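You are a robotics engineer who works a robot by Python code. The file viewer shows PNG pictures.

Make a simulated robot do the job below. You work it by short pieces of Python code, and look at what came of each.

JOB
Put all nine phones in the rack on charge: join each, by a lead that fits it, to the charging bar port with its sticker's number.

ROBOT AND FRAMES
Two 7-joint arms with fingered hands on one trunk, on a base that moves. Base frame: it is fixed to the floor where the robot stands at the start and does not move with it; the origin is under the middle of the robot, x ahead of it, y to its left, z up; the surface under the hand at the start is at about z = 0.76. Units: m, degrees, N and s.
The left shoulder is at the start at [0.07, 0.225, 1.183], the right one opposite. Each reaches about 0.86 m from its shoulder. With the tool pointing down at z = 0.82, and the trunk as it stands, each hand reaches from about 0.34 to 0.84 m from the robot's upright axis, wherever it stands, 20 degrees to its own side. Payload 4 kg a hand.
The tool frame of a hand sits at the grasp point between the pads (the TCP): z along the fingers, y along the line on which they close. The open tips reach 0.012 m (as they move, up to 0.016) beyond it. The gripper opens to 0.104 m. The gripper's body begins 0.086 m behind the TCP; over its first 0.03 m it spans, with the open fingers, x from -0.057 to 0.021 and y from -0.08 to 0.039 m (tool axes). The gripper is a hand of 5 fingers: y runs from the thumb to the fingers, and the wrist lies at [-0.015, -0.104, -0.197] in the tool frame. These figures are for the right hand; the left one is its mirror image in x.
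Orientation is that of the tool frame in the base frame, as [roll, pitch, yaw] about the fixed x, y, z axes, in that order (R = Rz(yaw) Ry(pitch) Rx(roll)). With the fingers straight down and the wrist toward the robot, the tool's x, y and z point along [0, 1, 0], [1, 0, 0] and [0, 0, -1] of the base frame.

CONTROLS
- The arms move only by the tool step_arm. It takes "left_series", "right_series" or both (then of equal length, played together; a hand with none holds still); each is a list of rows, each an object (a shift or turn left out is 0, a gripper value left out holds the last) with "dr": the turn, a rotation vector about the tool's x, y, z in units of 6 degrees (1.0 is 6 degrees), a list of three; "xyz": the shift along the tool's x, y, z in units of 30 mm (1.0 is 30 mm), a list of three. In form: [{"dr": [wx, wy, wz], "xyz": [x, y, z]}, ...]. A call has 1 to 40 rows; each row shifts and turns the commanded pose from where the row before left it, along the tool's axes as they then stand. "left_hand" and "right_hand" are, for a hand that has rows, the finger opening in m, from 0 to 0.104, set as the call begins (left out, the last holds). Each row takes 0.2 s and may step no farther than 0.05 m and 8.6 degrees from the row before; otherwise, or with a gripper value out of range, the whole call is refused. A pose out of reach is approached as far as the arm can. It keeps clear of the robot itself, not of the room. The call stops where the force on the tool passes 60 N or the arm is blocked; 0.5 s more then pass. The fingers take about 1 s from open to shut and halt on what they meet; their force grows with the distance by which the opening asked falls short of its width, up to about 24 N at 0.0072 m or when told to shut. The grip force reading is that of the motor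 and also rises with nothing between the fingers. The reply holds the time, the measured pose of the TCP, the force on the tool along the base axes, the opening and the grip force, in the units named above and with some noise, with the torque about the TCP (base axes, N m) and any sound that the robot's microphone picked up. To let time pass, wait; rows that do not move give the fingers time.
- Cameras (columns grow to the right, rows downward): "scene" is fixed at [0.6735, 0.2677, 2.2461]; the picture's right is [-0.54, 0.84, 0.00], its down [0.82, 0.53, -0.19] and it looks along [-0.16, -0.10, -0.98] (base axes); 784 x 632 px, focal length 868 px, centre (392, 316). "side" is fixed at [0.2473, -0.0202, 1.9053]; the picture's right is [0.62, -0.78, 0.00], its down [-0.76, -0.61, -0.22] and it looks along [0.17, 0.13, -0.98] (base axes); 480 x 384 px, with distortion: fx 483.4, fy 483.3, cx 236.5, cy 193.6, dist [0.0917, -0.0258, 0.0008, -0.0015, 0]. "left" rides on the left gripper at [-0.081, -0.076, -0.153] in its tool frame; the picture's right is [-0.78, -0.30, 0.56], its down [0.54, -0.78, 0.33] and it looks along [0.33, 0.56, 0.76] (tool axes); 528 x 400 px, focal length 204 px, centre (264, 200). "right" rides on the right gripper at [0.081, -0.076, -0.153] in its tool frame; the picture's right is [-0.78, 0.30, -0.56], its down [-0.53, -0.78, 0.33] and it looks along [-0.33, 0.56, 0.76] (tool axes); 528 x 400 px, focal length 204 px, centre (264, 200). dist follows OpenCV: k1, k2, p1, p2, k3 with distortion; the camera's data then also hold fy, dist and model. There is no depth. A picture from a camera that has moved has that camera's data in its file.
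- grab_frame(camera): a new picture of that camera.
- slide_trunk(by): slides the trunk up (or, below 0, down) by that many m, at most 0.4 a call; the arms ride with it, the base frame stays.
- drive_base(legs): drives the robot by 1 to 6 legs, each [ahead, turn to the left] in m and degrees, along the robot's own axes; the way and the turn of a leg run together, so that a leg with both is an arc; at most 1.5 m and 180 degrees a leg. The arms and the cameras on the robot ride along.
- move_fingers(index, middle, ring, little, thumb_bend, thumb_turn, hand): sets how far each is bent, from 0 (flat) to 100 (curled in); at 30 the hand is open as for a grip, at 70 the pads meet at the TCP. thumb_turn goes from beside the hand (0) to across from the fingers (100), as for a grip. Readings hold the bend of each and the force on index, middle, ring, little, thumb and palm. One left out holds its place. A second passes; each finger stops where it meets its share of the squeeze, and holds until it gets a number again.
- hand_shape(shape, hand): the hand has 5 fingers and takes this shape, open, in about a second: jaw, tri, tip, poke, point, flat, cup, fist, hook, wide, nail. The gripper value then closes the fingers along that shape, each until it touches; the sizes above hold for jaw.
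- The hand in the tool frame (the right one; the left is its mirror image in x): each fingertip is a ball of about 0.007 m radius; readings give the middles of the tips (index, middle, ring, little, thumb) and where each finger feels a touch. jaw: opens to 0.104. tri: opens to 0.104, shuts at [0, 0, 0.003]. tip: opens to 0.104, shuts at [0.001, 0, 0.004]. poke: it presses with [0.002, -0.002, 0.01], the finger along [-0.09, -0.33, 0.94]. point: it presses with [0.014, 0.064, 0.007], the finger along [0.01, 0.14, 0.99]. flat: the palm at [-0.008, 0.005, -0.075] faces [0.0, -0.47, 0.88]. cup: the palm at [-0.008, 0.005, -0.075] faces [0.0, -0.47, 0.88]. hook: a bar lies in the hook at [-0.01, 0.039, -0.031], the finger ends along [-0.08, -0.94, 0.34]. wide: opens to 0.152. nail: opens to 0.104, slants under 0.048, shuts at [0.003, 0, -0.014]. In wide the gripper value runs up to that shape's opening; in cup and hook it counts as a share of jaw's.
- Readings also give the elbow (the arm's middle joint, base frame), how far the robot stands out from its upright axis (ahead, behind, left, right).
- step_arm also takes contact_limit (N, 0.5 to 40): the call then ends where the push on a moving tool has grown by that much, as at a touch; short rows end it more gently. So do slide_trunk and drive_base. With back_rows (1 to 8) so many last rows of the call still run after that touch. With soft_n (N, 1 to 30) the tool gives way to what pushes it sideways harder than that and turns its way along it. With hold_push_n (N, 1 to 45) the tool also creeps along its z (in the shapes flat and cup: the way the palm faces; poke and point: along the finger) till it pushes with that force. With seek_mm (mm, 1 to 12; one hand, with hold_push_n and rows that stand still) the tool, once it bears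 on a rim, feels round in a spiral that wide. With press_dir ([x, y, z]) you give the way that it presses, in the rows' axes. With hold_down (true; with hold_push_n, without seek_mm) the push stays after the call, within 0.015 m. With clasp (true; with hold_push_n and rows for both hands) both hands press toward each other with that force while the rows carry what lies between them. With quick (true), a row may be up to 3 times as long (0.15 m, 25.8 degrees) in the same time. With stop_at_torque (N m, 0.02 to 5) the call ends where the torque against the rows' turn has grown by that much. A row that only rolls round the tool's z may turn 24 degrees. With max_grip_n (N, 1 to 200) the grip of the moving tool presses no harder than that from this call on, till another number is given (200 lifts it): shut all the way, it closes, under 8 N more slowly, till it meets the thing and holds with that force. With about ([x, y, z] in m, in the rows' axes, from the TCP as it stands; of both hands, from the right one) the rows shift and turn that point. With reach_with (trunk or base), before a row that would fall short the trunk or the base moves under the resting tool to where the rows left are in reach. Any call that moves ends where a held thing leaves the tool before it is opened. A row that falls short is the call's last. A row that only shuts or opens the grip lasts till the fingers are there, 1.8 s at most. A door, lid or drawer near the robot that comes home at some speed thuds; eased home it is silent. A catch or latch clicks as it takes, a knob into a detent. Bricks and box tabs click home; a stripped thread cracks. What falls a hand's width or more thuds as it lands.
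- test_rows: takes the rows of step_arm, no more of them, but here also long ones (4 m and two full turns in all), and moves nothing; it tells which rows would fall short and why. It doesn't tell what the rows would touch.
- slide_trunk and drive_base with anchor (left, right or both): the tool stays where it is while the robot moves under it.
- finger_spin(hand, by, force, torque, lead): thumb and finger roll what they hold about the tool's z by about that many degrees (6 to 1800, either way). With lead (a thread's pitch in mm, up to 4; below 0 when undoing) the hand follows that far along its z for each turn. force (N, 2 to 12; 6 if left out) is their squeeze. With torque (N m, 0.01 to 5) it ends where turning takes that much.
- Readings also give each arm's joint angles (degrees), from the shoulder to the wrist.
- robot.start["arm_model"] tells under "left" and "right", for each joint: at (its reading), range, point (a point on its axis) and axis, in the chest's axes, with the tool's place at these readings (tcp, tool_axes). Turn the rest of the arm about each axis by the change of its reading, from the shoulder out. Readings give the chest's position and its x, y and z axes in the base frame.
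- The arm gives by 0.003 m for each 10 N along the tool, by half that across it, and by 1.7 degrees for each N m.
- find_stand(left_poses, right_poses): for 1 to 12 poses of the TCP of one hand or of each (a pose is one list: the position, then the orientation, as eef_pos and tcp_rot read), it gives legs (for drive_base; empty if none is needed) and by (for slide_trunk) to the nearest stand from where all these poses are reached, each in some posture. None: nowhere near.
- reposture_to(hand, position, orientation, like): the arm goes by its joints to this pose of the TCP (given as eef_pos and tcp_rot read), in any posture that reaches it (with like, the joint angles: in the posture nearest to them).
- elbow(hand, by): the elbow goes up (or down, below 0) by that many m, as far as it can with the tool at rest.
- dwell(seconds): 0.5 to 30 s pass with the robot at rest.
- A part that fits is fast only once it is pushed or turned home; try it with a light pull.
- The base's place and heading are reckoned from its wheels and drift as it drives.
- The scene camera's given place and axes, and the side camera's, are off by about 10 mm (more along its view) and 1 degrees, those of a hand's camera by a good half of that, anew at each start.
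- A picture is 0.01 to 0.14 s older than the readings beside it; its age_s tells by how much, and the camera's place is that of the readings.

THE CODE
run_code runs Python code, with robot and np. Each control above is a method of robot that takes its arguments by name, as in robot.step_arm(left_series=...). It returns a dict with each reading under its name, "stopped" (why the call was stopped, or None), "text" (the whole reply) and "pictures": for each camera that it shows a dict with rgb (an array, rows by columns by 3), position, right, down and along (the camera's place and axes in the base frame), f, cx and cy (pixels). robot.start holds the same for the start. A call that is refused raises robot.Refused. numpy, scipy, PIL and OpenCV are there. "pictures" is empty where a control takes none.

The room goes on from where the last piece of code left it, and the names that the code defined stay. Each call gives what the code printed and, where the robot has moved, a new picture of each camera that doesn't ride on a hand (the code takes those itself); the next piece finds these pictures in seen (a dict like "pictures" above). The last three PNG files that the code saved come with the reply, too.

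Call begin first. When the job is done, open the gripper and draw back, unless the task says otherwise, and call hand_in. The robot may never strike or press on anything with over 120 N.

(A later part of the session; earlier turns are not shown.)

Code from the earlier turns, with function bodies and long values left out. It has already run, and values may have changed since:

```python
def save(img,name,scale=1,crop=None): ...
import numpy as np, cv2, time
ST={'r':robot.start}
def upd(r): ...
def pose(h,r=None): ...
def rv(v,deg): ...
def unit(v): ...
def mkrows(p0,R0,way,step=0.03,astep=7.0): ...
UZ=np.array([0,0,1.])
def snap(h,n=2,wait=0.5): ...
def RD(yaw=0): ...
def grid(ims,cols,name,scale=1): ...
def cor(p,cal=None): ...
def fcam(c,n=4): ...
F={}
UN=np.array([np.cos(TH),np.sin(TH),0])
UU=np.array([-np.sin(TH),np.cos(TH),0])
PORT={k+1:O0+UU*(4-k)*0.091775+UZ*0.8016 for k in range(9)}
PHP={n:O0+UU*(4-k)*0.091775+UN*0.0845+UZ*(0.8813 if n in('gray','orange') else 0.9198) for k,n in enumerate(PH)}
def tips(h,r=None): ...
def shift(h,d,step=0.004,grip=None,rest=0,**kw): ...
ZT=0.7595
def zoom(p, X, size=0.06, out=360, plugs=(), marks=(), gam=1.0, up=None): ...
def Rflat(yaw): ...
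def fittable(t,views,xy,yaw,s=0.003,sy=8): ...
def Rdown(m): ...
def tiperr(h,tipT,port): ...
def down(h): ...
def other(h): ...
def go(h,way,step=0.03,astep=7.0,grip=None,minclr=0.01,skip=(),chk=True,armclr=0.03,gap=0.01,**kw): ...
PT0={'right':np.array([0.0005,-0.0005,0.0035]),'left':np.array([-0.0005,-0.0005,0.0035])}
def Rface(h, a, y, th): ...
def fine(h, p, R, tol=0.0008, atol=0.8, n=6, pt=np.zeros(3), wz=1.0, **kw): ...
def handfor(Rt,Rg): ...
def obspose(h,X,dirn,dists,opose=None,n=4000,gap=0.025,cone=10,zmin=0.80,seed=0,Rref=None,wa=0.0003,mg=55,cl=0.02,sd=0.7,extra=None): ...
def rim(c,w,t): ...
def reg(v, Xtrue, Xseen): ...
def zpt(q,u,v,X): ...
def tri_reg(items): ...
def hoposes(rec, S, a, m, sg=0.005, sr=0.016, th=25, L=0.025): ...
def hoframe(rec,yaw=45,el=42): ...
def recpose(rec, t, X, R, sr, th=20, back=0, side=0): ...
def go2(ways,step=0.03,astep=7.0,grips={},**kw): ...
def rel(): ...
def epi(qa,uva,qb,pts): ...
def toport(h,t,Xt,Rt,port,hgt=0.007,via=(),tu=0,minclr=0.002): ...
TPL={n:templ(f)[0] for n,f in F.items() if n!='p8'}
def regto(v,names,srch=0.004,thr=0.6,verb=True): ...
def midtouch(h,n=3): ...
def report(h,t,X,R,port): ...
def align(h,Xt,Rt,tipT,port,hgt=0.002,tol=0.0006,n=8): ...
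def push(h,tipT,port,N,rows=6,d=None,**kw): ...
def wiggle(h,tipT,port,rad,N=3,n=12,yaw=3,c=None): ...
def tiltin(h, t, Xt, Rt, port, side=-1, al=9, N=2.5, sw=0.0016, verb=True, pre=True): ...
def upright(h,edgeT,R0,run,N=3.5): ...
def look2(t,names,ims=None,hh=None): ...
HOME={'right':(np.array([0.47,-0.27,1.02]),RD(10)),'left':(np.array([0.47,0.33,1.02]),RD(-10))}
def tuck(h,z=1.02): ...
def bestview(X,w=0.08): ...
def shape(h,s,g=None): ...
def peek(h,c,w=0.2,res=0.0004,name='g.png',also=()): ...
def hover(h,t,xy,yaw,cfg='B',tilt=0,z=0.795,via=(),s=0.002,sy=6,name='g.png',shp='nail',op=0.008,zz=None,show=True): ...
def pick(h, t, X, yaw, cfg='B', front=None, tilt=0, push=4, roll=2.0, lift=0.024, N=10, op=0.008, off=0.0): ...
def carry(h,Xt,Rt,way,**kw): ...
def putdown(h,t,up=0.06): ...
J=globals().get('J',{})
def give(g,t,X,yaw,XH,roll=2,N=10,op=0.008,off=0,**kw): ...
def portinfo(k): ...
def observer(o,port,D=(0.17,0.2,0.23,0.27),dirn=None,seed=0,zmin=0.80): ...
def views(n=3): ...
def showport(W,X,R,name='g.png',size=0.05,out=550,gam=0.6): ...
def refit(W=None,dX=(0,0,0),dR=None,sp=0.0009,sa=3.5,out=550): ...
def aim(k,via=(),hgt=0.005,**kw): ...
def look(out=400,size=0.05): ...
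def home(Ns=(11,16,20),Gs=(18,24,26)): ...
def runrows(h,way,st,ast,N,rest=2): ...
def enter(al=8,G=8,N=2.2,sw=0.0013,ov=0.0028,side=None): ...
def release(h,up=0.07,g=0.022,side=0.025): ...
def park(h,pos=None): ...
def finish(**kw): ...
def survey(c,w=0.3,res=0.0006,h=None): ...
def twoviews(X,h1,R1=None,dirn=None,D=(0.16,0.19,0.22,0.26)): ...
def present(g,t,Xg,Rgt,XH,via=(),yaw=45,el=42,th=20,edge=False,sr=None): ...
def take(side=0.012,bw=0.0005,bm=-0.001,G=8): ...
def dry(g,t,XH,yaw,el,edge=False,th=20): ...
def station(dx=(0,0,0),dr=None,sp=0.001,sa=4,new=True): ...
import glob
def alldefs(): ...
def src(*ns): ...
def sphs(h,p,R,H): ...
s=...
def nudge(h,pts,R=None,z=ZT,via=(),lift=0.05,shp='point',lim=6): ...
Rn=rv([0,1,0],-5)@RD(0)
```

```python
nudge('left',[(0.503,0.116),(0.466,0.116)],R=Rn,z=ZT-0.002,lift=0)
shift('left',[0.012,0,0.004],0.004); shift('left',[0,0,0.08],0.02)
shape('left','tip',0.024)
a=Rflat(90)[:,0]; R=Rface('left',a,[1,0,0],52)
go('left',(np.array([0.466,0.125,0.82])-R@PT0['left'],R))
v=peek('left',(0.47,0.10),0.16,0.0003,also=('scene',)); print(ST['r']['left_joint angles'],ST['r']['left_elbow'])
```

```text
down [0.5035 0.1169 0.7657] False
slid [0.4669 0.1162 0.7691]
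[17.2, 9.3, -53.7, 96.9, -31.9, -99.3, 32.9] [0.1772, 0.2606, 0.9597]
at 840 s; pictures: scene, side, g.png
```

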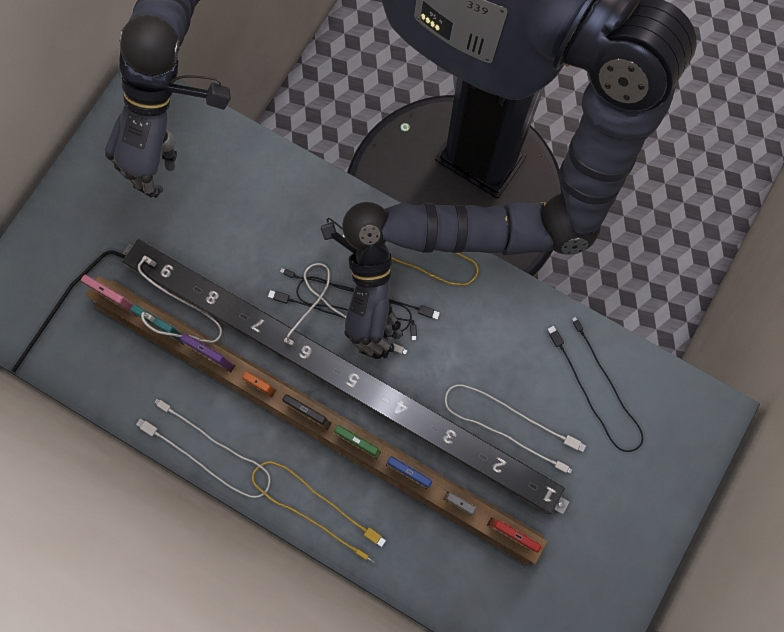

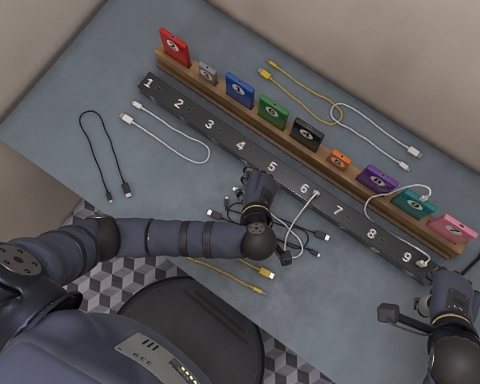

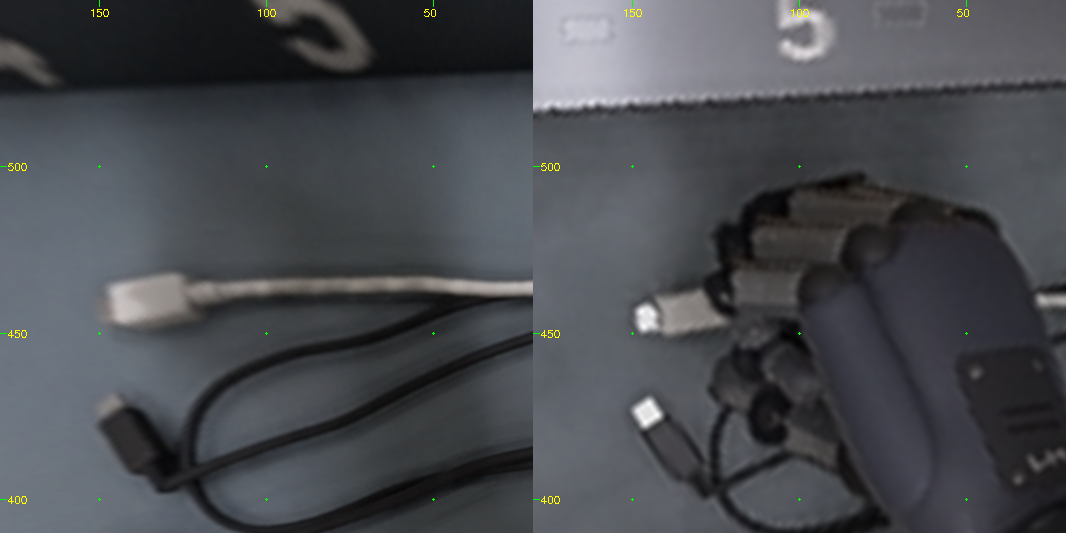

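```python
X,yw=fittable('C',[v,cor(fcam('scene',2))],(0.458,0.133),100,0.002,6); print(X,yw)
s='''
def drag(h,P0,pts,hgt=0.0064,R=None,N=2.5,lift=0.06,shp='point'):
    R=RD(0) if R is None else R; shape(h,shp); upd(robot.dwell(seconds=0.5)); B=np.array(ST['r'][h+'_fingertips'][0]); P=np.array([P0[0],P0[1],ZT+hgt+0.007])
    go(h,[(P+UZ*0.06-R@B,R),(P+UZ*0.012-R@B,R)],minclr=None,step=0.025); B=np.array(ST['r'][h+'_fingertips'][0]); fine(h,P+UZ*0.005,R,0.001,pt=B,wz=0.3,n=5)
    r=shift(h,-UZ*0.008,0.002,contact_limit=1.5); print('down',tips(h)[0],r['stopped'] is not None)
    p,R1=pose(h); way=[(p+[a-P0[0],b-P0[1],0],R1) for a,b in pts]
    r=upd(robot.step_arm(**{h+'_series':[{}]*3+mkrows(p,R1,way,0.004)+[{}]},hold_push_n=N,press_dir=down(h))); print('slid',tips(h)[0],r[h+'_ft_force'],r['stopped'])
    shift(h,UZ*lift,0.015)
'''
open('lib39.py','w').write(s); exec(s)
go('left',(np.array([0.42,0.14,0.87]),RD(0)))
drag('left',X[:2],[(0.452,0.188)])
v=peek('left',(0.45,0.15),0.2,0.0003,also=('scene',))
```

```text
[0.4595 0.1326 0.7627] 104.80615775245721
down [0.4587 0.1342 0.7725] False
slid [0.4544 0.1882 0.7716] [0.4, -0.7, 3.3] None
at 853 s; pictures: scene, side, g.png
```

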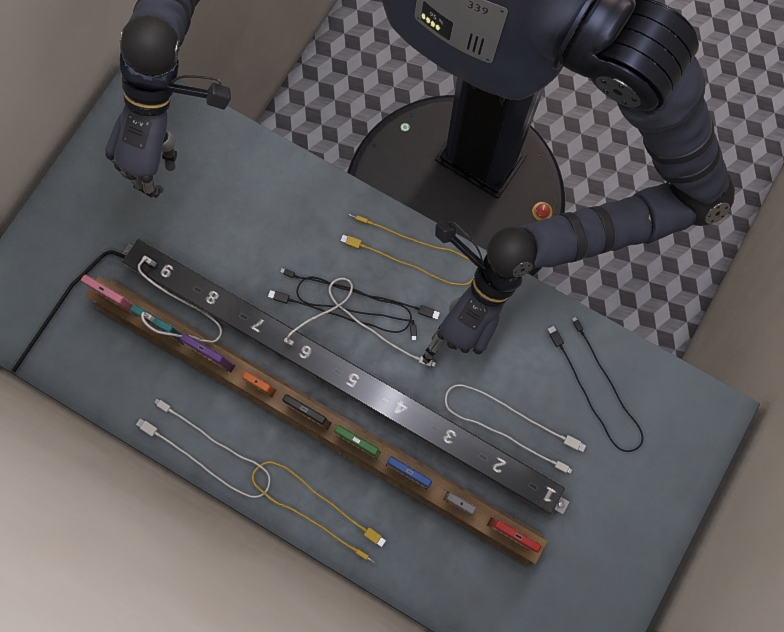

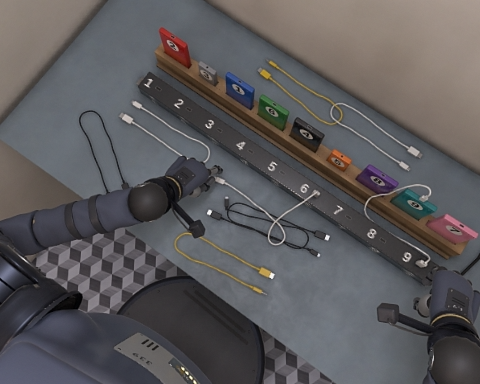

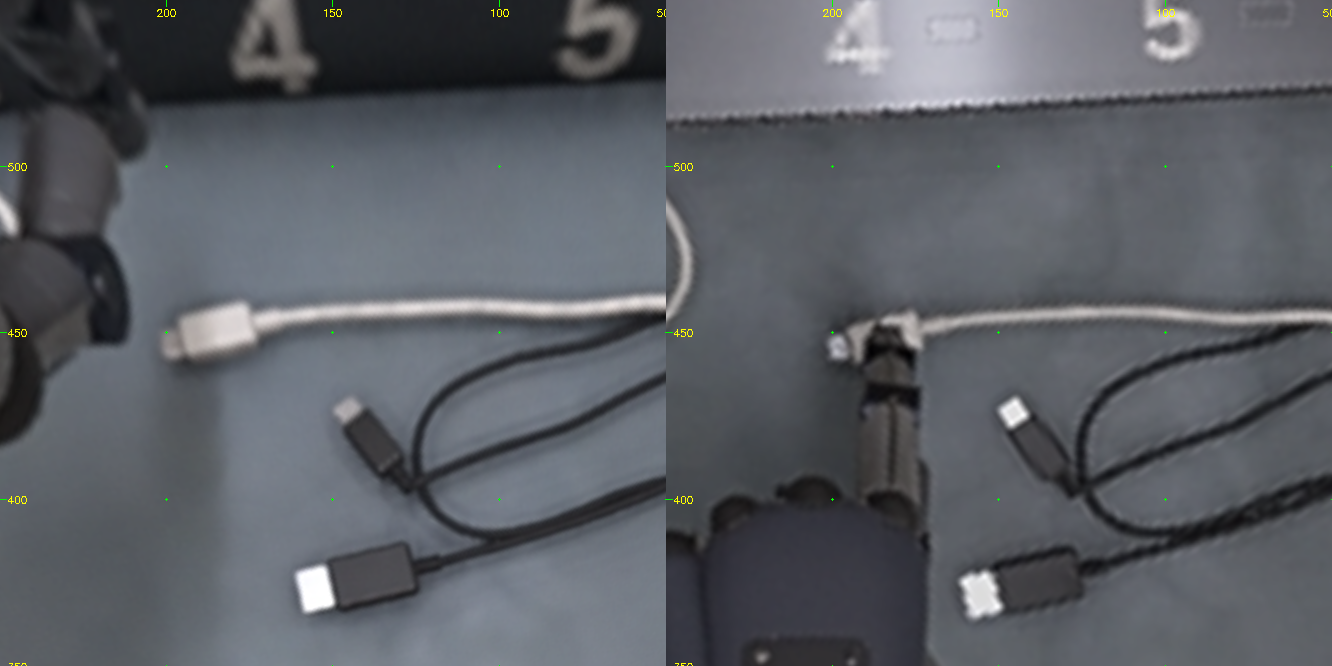

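```python
shape('right','tip',0.024)
dry('left','C',(0.47,0.07,0.94),45,42)
X,yw=hover('left','C',(0.450,0.184),102)
```

```text
left [ 27.  29. -30.  93.  83. -73.  -4.] 0.0 (0.0807, 'phones', 9) (0.141, 'phones', 6)
right [ 17.  28. -48. 104.  91. -14. -46.] 0.0002 (0.1319, 'phones', 8) (0.1687, 'wallR', 2)
plug [0.4492 0.1844 0.7627] 104.2 q [-2.5, 24.4, -27.1, 111.1, -6.2, -70.2, 47.7] elbow [0.0739, 0.3529, 0.9605]
at 857 s; pictures: scene, side, g.png
```

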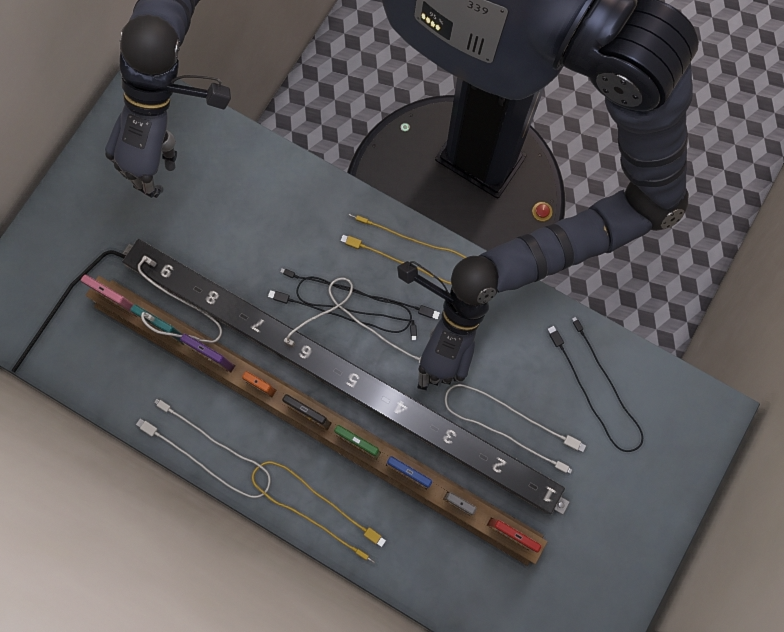

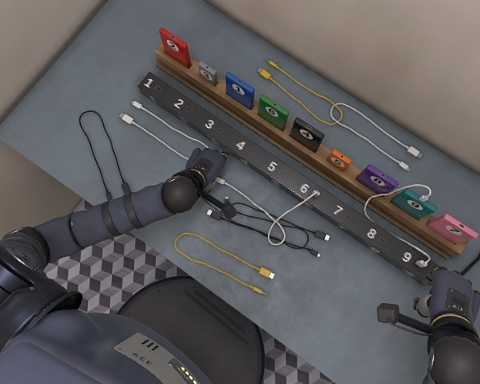

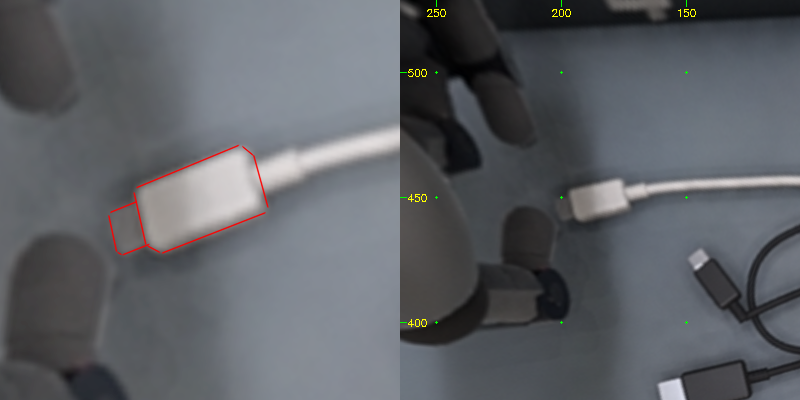

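```python
D_=alldefs(); s=D_['pick'][1]
s=s.replace("    r=setgrip(h,0.0,5,max_grip_n=N","    if (tips(h)[[0,4],2]-ZT).max()>hmax:\n        shift(h,[0,0,0.03],0.01); raise RuntimeError('fingers not on the table')\n    r=setgrip(h,0.0,5,max_grip_n=N").replace("off=0.0):","off=0.0,hmax=0.0108):")
open('lib40.py','w').write(s); exec(s)
give('left','C',X,yw,(0.47,0.07,0.94))
```

```text
down: along 0.4 across 0.3 tip heights [ 9.5 10.1] [0.0, 0.0, 0.1, 0.0, 4.5, 0.0]
shut: heights [ 8.2 10.1] 0.0087 [10.7, 0.1, 0.1, 0.1, 8.4, 0.0] None
lift None 0.0072 [8.0, 0.0, 0.0, 0.0, 8.1, 0.1]
 t 868.4 gap 0.0067 ff [7.7, 0.0, 0.0, 0.1, 7.7, 0.1] F [-1.1, 0.5, 0.1] tips [-0.0053, 0.0092, -0.0135] [-0.0031, -0.0128, -0.0154] touch [[-0.0019, 0.0043, -0.01], None, None, None, [-0.002, -0.0075, -0.0099]] pos [0.4742, 0.0692, 0.9269] stop None []
fit shift [-0.9  0.9  0. ] [ 1.1  2.8 -0.9] receiver sees it off by [-0.2 -0.7  0.8]
at 868 s; pictures: scene, side, g.png
```

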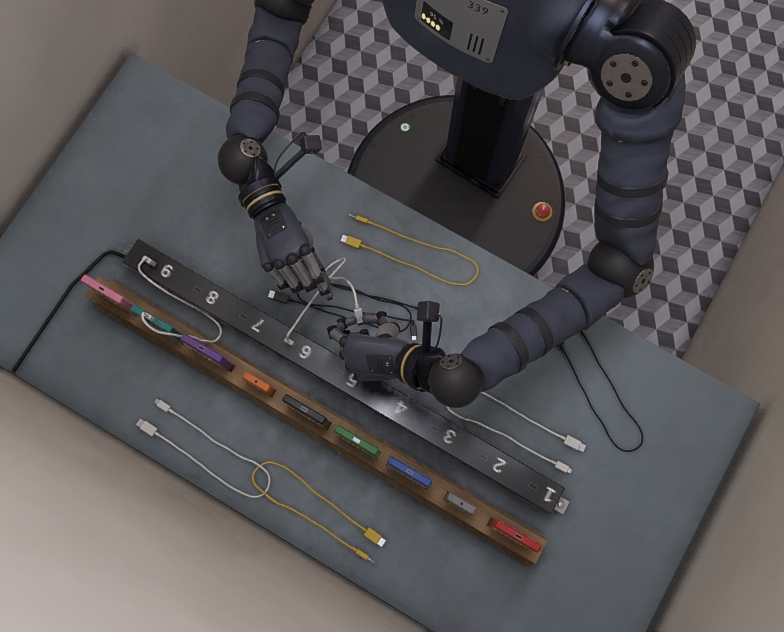

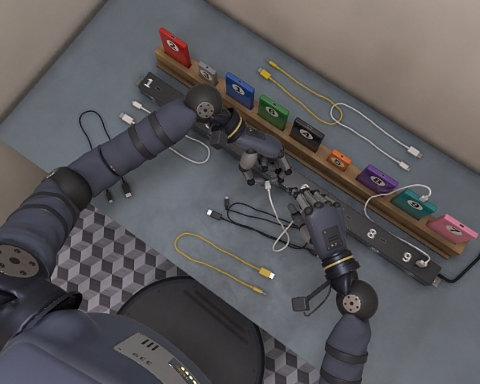

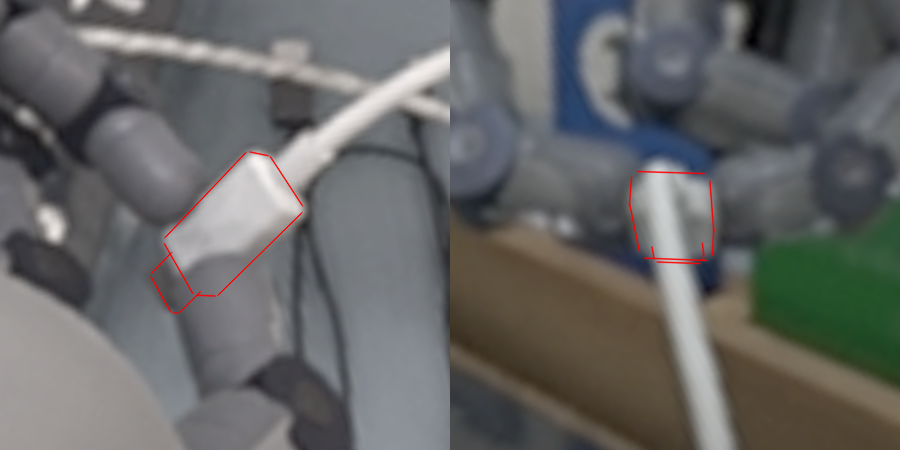

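```python
take()
```

```text
receiver off (a,w,m) [ 0.7  0.4 -0.9] [0.0, 0.1, 0.0, 0.0, 0.1, 0.0]
shut t 876.0 gap 0.0003 ff [9.7, 0.1, 0.0, 0.0, 7.5, 0.0] F [2.3, -2.2, 1.1] tips [0.0031, 0.008, 0.0061] [0.0, -0.0091, 0.0029] touch [[0.0028, 0.0039, 0.0069], None, None, None, [0.001, -0.0041, 0.0025]] pos [0.4696, 0.0665, 0.9443] stop None []
t 880.7 touch-ball idx [-1.2 -5.2 -1.3] th [ 2.3  6.1 -0.6] centres apart 18.3 mid touch [ 1.4 -0.2  4. ] N 8.1
centre-pinch (a,w,m) [ 1.8 -1.6  0.5]
at 881 s; pictures: scene, side, g0.png
```

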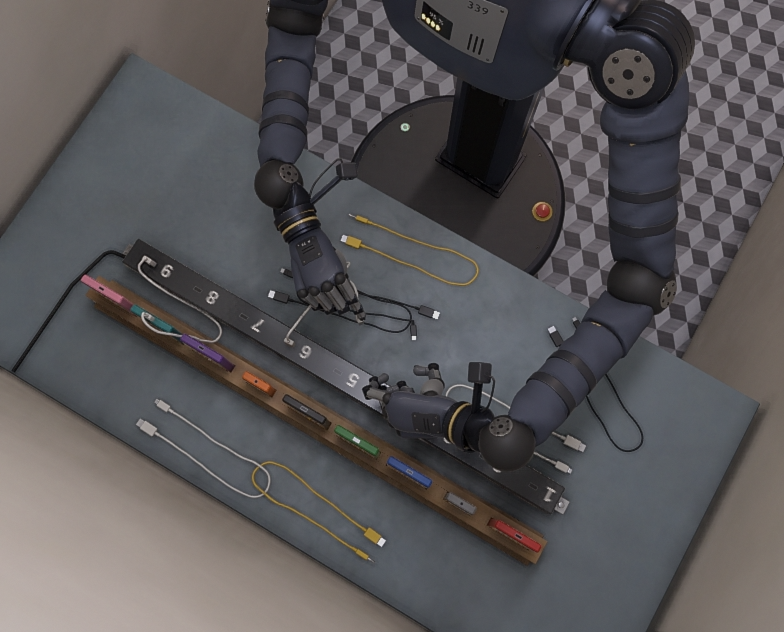

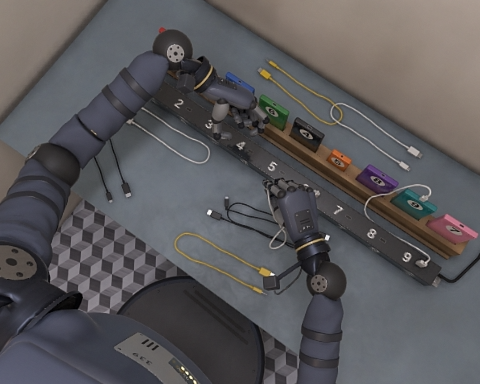

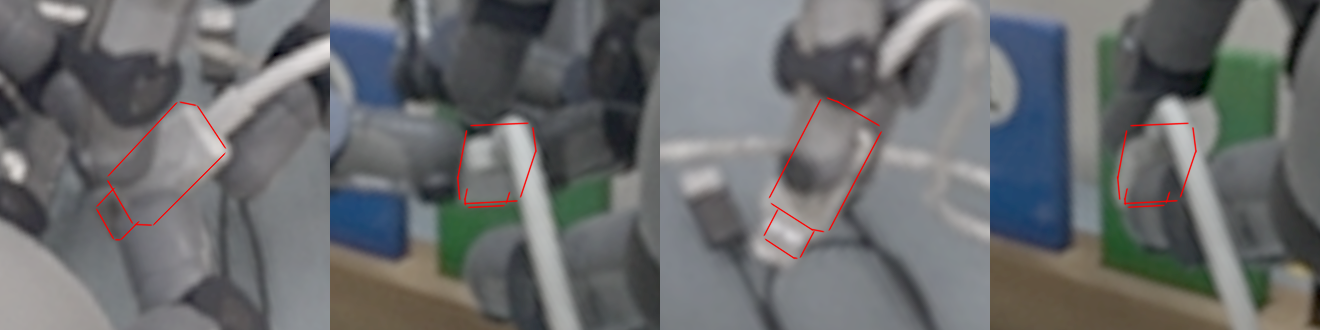

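```python
park('left',(0.45,0.38,1.03))
aim('green',via=[(0.55,0.12,0.98)])
```

```text
elbow [0.3674, -0.1806, 1.1234]
  reg tgreen 0.3 [-0.3  1.1 -2. ]
  reg tgreen 0.3 [ 0.8 -3.9  0.8]
tilt n 0.8 u -0.0 yaw 0.1 tip err [-1.  -1.8  3.1] centre-pinch (a,w,m) [ 3.7 -2.8 -1.7]
tips [0.0031, 0.008, 0.0061] [-0.0015, -0.0095, 0.0037] 8.3
at 894 s; pictures: scene, side, g.png
```

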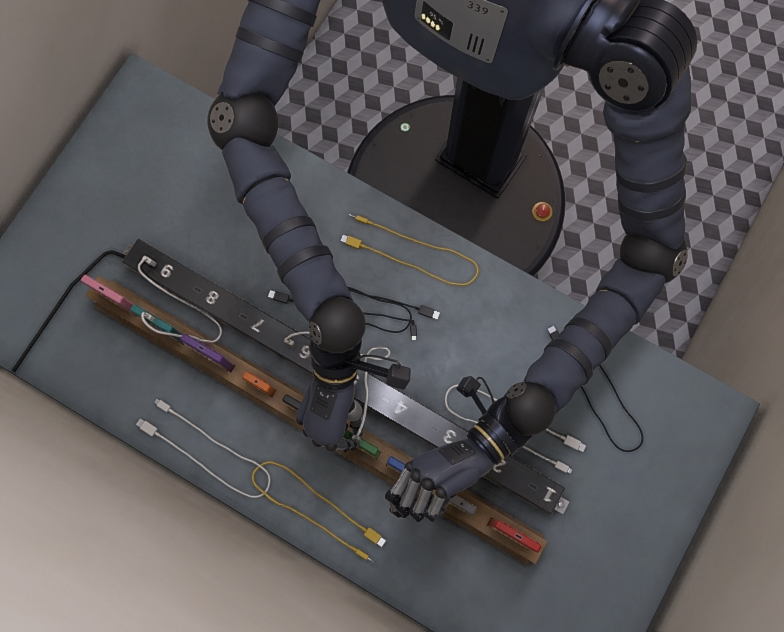

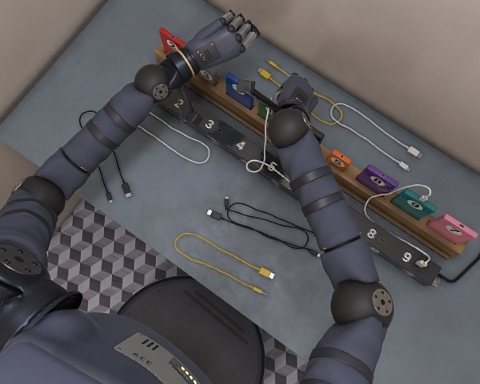

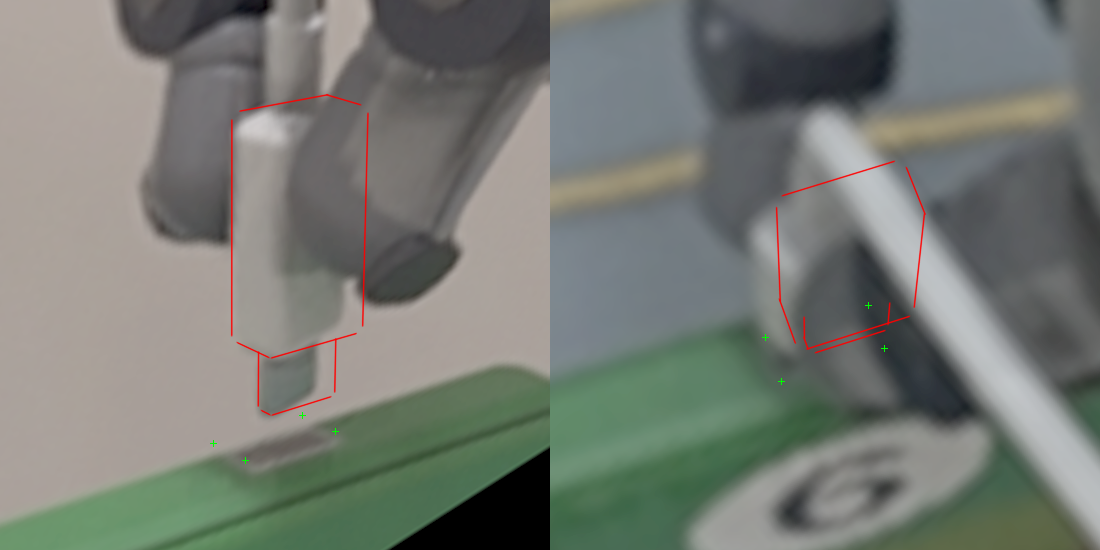

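```python
print([k for k in F]); print({k:F['tgreen'][k] for k in F['tgreen']}); print(PHP['green'])
src('vis','match','showport','fitheld','fitplug','pedges','desc','midtouch') if 'vis' in alldefs() else None
D_=alldefs()
for n in ('fitheld','fitplug','pedges','desc','midtouch','occl'): print(D_[n][1])
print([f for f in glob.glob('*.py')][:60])
```

```text
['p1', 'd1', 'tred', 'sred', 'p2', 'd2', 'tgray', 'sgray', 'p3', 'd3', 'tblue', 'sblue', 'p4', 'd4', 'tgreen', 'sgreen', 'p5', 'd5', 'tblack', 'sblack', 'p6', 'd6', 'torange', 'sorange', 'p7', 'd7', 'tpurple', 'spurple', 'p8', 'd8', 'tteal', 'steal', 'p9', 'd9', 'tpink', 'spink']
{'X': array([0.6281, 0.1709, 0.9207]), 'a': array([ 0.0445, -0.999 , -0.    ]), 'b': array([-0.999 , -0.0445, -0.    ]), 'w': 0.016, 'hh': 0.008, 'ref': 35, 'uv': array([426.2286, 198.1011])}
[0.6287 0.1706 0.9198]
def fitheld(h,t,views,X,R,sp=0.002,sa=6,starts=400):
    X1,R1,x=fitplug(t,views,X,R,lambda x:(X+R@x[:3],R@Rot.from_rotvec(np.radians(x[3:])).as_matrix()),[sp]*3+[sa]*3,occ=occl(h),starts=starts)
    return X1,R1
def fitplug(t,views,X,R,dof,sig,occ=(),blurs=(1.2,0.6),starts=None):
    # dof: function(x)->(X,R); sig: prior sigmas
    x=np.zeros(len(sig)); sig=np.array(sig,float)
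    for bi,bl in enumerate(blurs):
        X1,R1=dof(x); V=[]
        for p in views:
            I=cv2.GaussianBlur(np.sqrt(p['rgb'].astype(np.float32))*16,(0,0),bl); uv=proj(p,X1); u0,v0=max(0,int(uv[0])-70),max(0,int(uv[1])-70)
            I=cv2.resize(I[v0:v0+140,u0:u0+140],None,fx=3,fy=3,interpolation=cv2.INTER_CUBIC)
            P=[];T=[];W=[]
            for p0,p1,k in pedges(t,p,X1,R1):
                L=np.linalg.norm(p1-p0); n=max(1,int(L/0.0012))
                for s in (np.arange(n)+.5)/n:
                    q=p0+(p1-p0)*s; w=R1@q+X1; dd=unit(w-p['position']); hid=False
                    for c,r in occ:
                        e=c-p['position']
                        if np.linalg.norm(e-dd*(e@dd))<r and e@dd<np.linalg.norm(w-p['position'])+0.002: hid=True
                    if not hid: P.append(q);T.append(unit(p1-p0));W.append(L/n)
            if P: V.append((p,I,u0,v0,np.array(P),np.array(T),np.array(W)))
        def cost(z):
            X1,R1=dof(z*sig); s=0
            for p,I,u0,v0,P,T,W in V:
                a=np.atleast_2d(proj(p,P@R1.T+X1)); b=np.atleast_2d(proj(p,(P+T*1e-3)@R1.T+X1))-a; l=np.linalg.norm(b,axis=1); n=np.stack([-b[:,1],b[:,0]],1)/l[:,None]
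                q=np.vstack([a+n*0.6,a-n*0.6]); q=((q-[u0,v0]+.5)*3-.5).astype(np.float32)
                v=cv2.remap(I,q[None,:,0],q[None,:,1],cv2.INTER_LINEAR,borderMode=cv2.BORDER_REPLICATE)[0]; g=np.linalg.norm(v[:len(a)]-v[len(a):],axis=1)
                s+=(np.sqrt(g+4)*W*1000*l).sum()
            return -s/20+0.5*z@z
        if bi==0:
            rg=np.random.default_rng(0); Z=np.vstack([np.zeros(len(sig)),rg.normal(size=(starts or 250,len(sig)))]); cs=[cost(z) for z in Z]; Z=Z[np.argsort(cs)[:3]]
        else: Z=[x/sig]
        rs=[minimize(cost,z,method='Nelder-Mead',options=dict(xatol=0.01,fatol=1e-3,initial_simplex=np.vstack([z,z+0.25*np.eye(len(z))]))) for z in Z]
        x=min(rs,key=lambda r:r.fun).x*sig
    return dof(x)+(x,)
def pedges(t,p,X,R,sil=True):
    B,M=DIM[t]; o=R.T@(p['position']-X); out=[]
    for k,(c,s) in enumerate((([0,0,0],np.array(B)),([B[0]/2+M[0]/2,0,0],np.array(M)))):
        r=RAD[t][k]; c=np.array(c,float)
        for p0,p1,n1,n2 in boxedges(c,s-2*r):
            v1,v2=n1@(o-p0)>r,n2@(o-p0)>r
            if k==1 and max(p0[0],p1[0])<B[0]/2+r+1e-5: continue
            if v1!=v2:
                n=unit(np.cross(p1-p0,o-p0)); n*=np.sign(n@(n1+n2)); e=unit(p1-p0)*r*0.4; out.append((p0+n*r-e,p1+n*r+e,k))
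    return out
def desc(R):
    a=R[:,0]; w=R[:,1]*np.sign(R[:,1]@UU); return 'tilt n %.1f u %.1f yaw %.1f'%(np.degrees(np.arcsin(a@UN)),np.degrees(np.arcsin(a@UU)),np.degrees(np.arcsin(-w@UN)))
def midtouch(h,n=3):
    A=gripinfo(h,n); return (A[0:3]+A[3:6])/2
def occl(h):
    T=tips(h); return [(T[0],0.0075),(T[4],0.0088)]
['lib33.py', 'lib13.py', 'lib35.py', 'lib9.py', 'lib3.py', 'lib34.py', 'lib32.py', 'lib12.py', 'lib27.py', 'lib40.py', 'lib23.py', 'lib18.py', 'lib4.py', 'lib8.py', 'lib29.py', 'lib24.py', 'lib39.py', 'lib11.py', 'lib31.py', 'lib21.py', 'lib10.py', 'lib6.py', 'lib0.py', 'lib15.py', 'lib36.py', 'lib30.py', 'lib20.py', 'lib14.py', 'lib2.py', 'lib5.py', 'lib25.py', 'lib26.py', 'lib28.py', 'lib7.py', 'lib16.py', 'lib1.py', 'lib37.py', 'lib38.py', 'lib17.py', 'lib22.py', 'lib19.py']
at 894 s; pictures: none, as the robot has not moved
```

```python
W0=[cor(snap('left',3,0)),cor(snap('right',3,0))]
for v in W0: regto(v,['sgreen','sblue','sblack','tblue','tblack'])
f=F['tgreen']; print(F['sgreen'],TPL['tgreen'].shape,TPL['sgreen'].shape)
port=PHP['green']
mk=[port+UU*a*0.005+UN*b*0.002 for a in(-1,1) for b in (-1,1)]
grid([zoom(W0[0],port-UZ*0.012,0.1,500,marks=mk+[F['sgreen']['X']],gam=0.7),zoom(W0[1],port-UZ*0.012,0.1,500,marks=mk+[F['sgreen']['X']],gam=0.7)],2,'g.png')
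save(cv2.resize(np.clip(TPL['tgreen'],0,255).astype(np.uint8),None,fx=5,fy=5),'t.png')
```

```text
reg sgreen -0.03 [-2.  -2.3 -0.3]
  reg sblue 0.56 [0.3 0.5 0.3]
  reg sblack 0.0 [-2.3 -0.5 -2.1]
  reg tblue 0.67 [0.6 0.9 1.1]
  reg tblack 0.0 [-4.4 -3.3  0.3]
  reg sgreen 0.71 [-0.1 -1.1  0.1]
  reg sblue 0.93 [-0.4  0.  -0.1]
  reg sblack 0.92 [0.2 0.  0.1]
  reg tblue 0.87 [-0.   0.3  0.1]
  reg tblack 0.4 [-0.3 -0.4  0.1]
{'X': array([0.622 , 0.1696, 0.8917]), 'a': array([ 0.0445, -0.999 , -0.    ]), 'b': array([-0., -0., -1.]), 'w': 0.04, 'hh': 0.04, 'ref': 29, 'uv': array([280.9402, 324.7749])} (20, 40) (100, 100)
at 894 s; pictures: g.png, t.png
```

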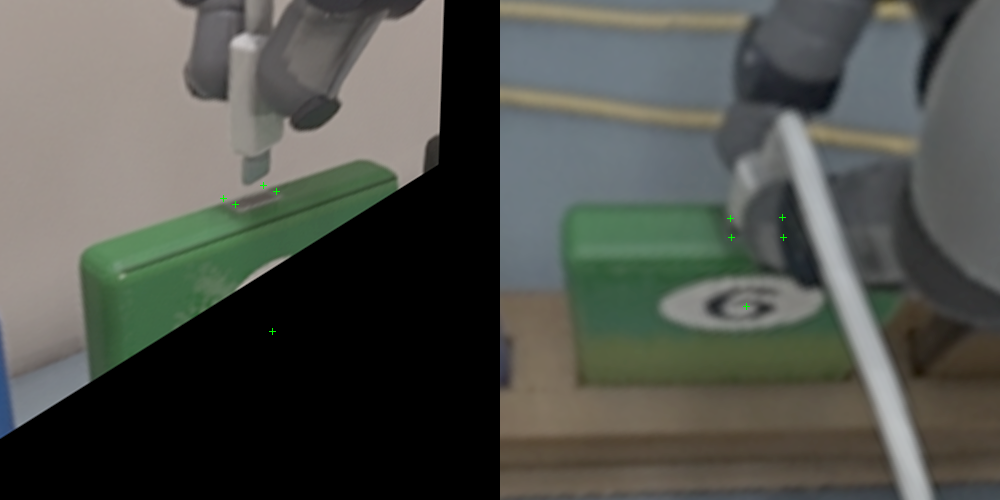

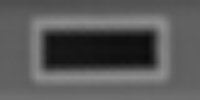

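```python
s='''
PHN=['red','gray','blue','green','black','orange','purple','teal','pink']
def portinfo(k):
    if isinstance(k,int): return PORT[k],['d%d'%k]
    i=PHN.index(k); return PHP[k],[a+n for n in PHN[max(0,i-1):i+2] for a in 'ts']
def regman(v,X,du,dv):
    # the real thing is seen du mm right and dv mm below where the model has it
    d=unit(X-v['position']); a=unit(np.cross(d,UZ)); b=np.cross(d,a); w=dict(v); w['position']=v['position']-(a*du+b*dv)/1000; return w
'''
open('lib41.py','w').write(s); exec(s)
J['names']=portinfo('green')[1]
W=[regto(v,J['names'],verb=False) for v in W0]
refit(W,dX=(0,0.001,0),dR=rv(UZ,13))
```

```text
tilt n 2.2 u 0.8 yaw 16.1 tip err [ 0.1 -0.   4.3] centre-pinch (a,w,m) [ 2.5 -1.  -1.4]
tips [0.0031, 0.008, 0.0061] [-0.0015, -0.0095, 0.0037] 8.3
at 894 s; pictures: g.png
```

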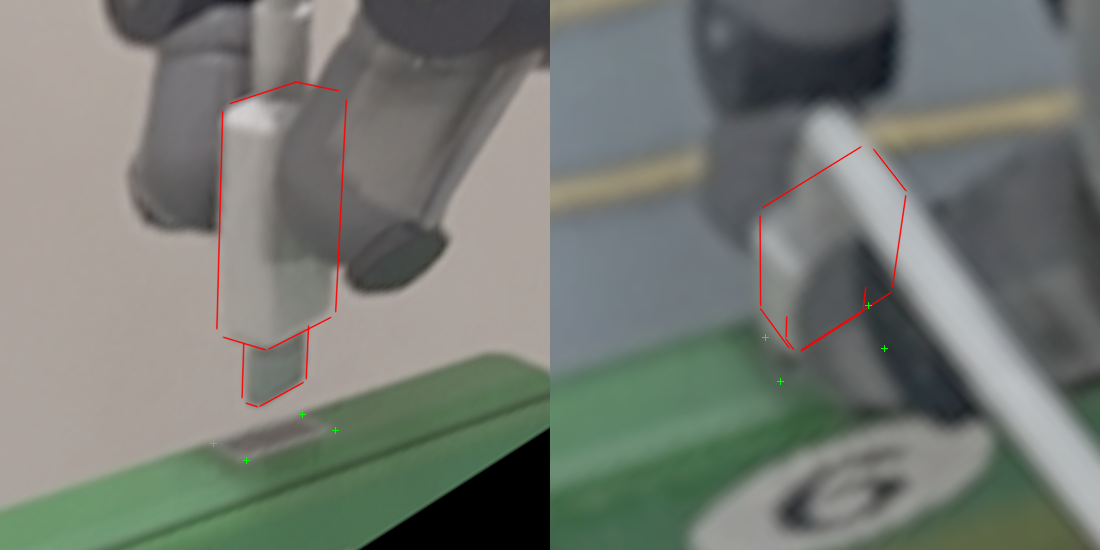

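```python
d=enter(); print(d)
```

```text
edge [-0.4 -1.6  2.9]
touch [-0.  -0.6 -2.3] [ 0.  -0.   0.2]
slid edge [ 1.3 -5.5 -4.3] [0.2 0.9 1.6]
4.5N edge [ 1.1 -5.5 -4.7] [-0.   0.2  3.1]
upright tip [-0.2 -1.1 -3.4] [-0.  -0.3  5.2]
push 7 err [-0.4 -0.7 -3.9] F(n,u,z) [ 0.4 -0.1  5.8] ff [12.3, 0.1, 0.0, 0.1, 11.7, 0.0] heard None 
-3.9
at 910 s; pictures: scene, side, g.png
```

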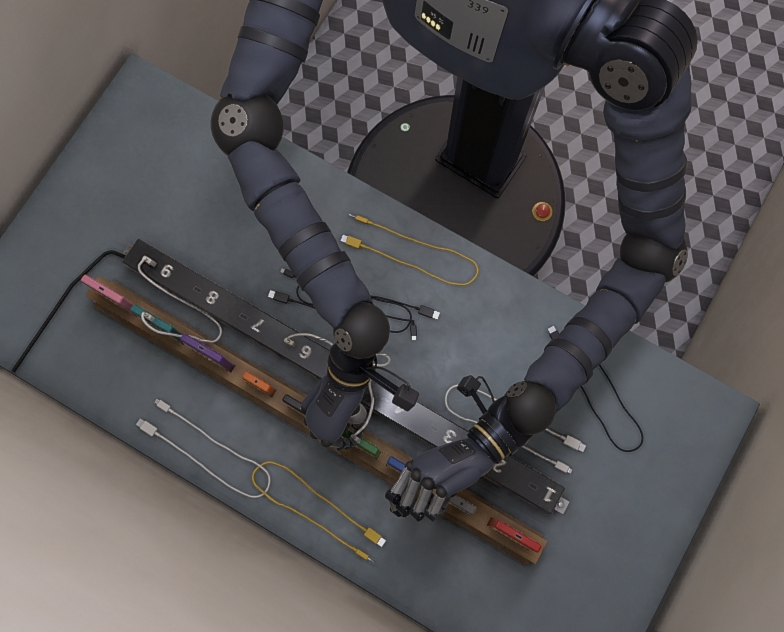

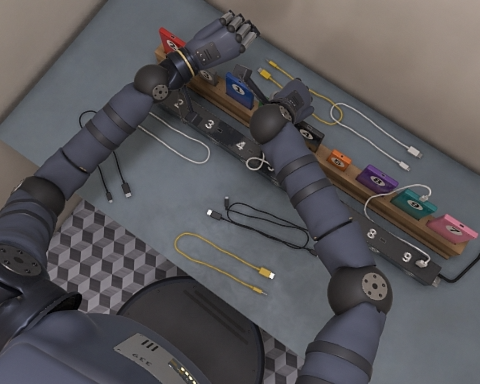

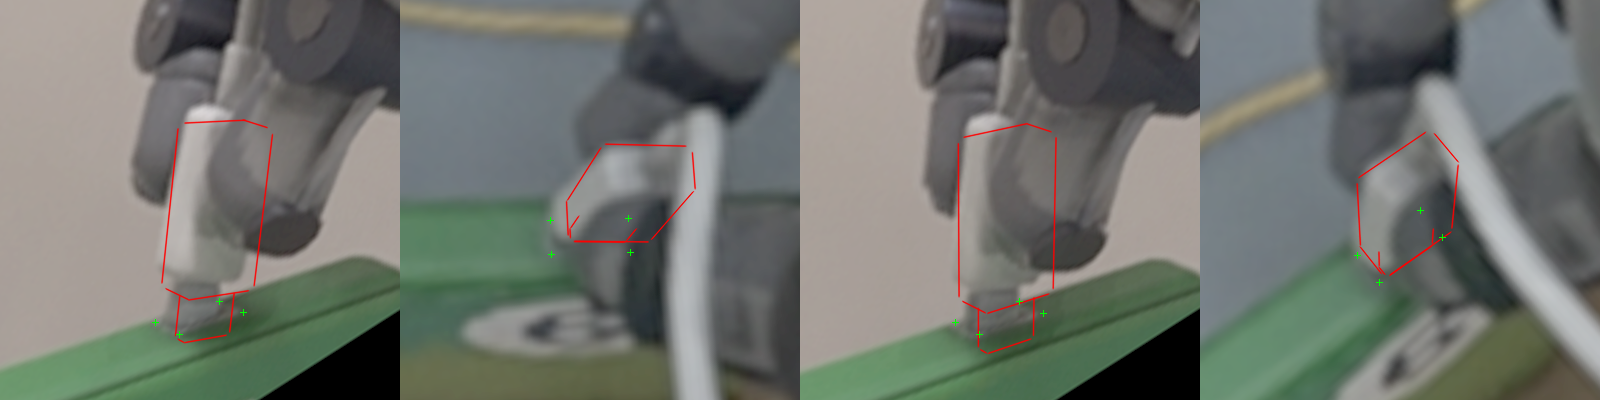

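```python
W=views(); refit(W,dX=(0,0.0005,0.0025),sp=0.0008,sa=3)
grid([zoom(W[0],J['port']+UZ*0.004,0.028,600,gam=0.8),zoom(W[1],J['port']+UZ*0.008,0.04,600,gam=0.8)],2,'g1.png')
```

```text
reg tblue 0.66 [0.5 1.5 1. ]
  reg sblue 0.55 [0.1 1.1 0.1]
  reg tgreen 0.29 [-0.4  0.5 -1.4]
  reg sgreen -0.05 [-2.2 -2.2 -0.8]
  reg tblack 0.0 [-4.4 -3.4  0.3]
  reg sblack 0.0 [-2.3 -0.5 -2.1]
  reg tblue 0.89 [-0.1 -0.3 -0.1]
  reg sblue 0.9 [-0.5 -0.6 -0.2]
  reg tgreen 0.14 [ 1.7 -3.6  1.3]
  reg sgreen 0.25 [ 0.3 -3.4  0.7]
  reg tblack 0.14 [-0.8 -2.8  1.7]
  reg sblack 0.32 [-0.5  4.6 -3. ]
tilt n 2.6 u 4.7 yaw 0.5 tip err [ 0.2  1.  -1.5] centre-pinch (a,w,m) [ 0.1  0.6 -0.8]
tips [0.0011, 0.0068, 0.0053] [-0.0024, -0.0092, 0.0036] 12.2
at 911 s; pictures: scene, side, g.png, g1.png
```

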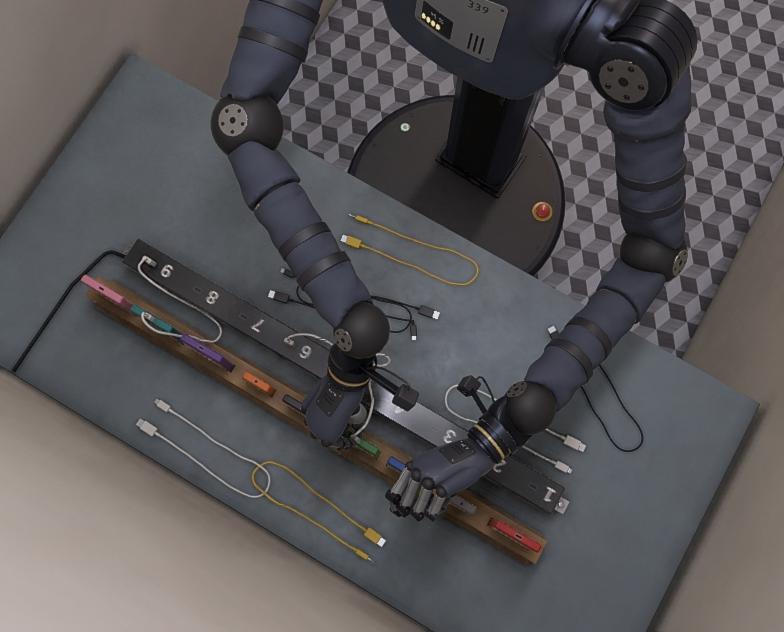

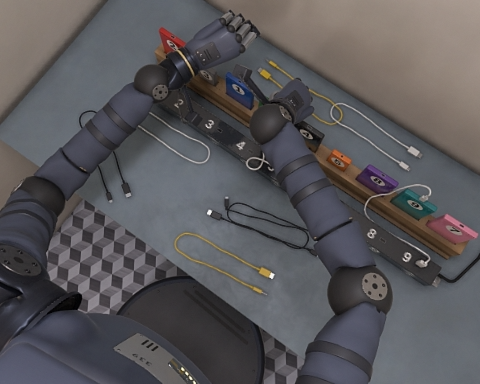

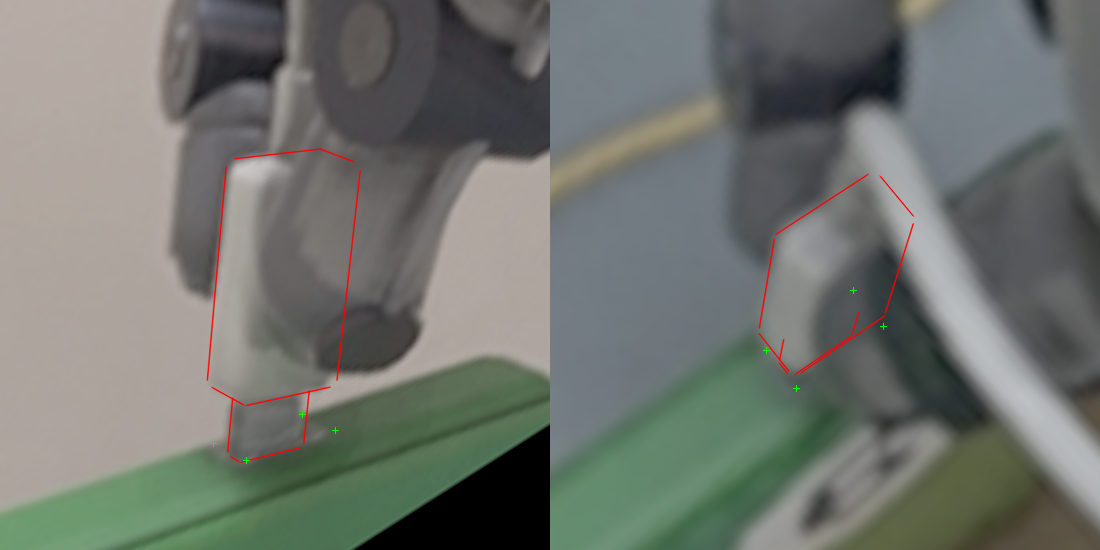

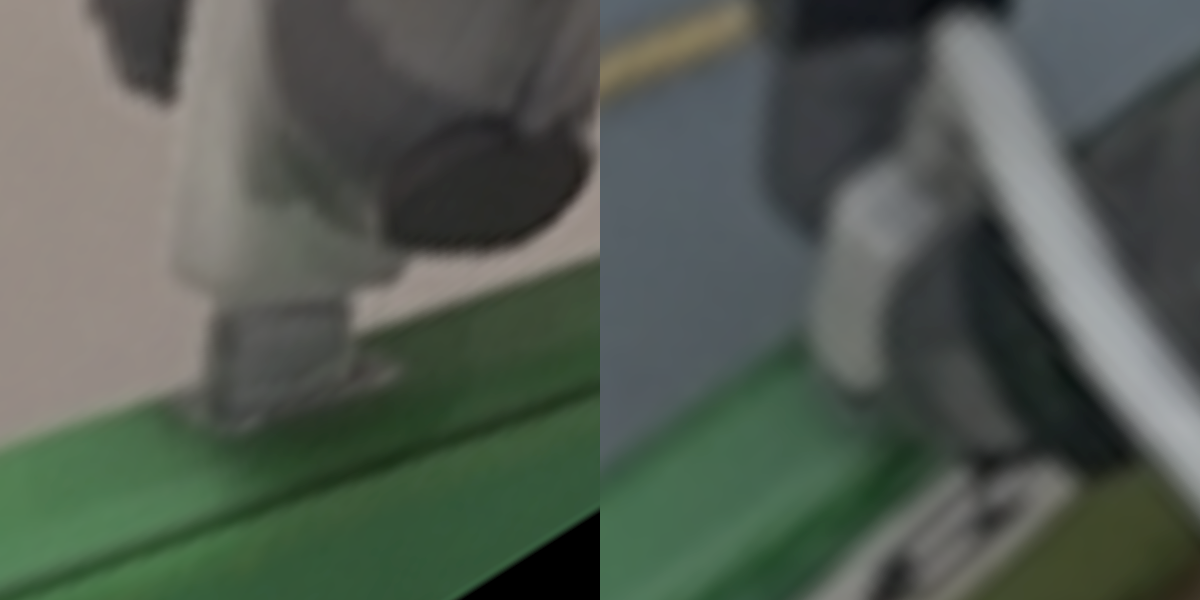

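```python
s='''
def coax(du=-0.002,sw=0.0007,N=2.2,uend=0.0,nend=0.0,N2=7):
    h,port,tipT,Rt=J['rec'],J['port'],J['tipT'],J['Rt']
    r,Fm=runrows(h,[pose(h)],1,1,N,4); print('eased',tiperr(h,tipT,port),Fm)
    p,R=pose(h); c=p-UN*(tiperr(h,tipT,port)[0]/1000-nend); D=UU*du
    r,Fm=runrows(h,[(c+UN*sw+D*0.2,R),(c-UN*sw+D*0.5,R),(c+UN*sw+D*0.8,R),(c-UN*sw*0.5+D,R),(c+D,R)],0.0005,3,N); print('slid',tiperr(h,tipT,port),Fm)
    R0=handfor(Rt,Rdown(UN*np.sign(Rt[1,2]))); p,R=pose(h); T=port+UU*uend+UN*nend; T[2]=(p+R@tipT)[2]
    r,Fm=runrows(h,[(T-R0@tipT,R0)],0.0005,0.8,4); print('upright',tiperr(h,tipT,port),Fm)
    push(h,tipT,port,N2,4); return closeup()
def closeup(name='g.png'):
    rec=J['rec']; W=[regto(cor(snap(c,3,0)),J['names'],verb=False) for c in (other(rec),rec)]; J['W']=W; gm=0.55 if J['t']=='M' else 0.8
    grid([zoom(W[0],J['port']+UZ*0.008,0.036,500,gam=gm),zoom(W[1],J['port']+UZ*0.008,0.045,500,gam=gm)],2,name)
'''
open('lib42.py','w').write(s); exec(s)
coax(du=-0.0028,uend=-0.0004)
```

```text
eased [ 0.5 -0.9  0.2] [ 0.2 -0.2  3.3]
slid [-1.8 -2.1 -0.9] [0.7 0.7 2.7]
upright [ 0.9 -2.4 -0.4] [-0.2 -0.3  4.2]
push 7 err [ 1.  -1.1 -1. ] F(n,u,z) [ 0.  -0.7  5.2] ff [11.7, 0.0, 0.1, 0.0, 12.0, 0.0] heard None
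at 920 s; pictures: scene, side, g.png
```

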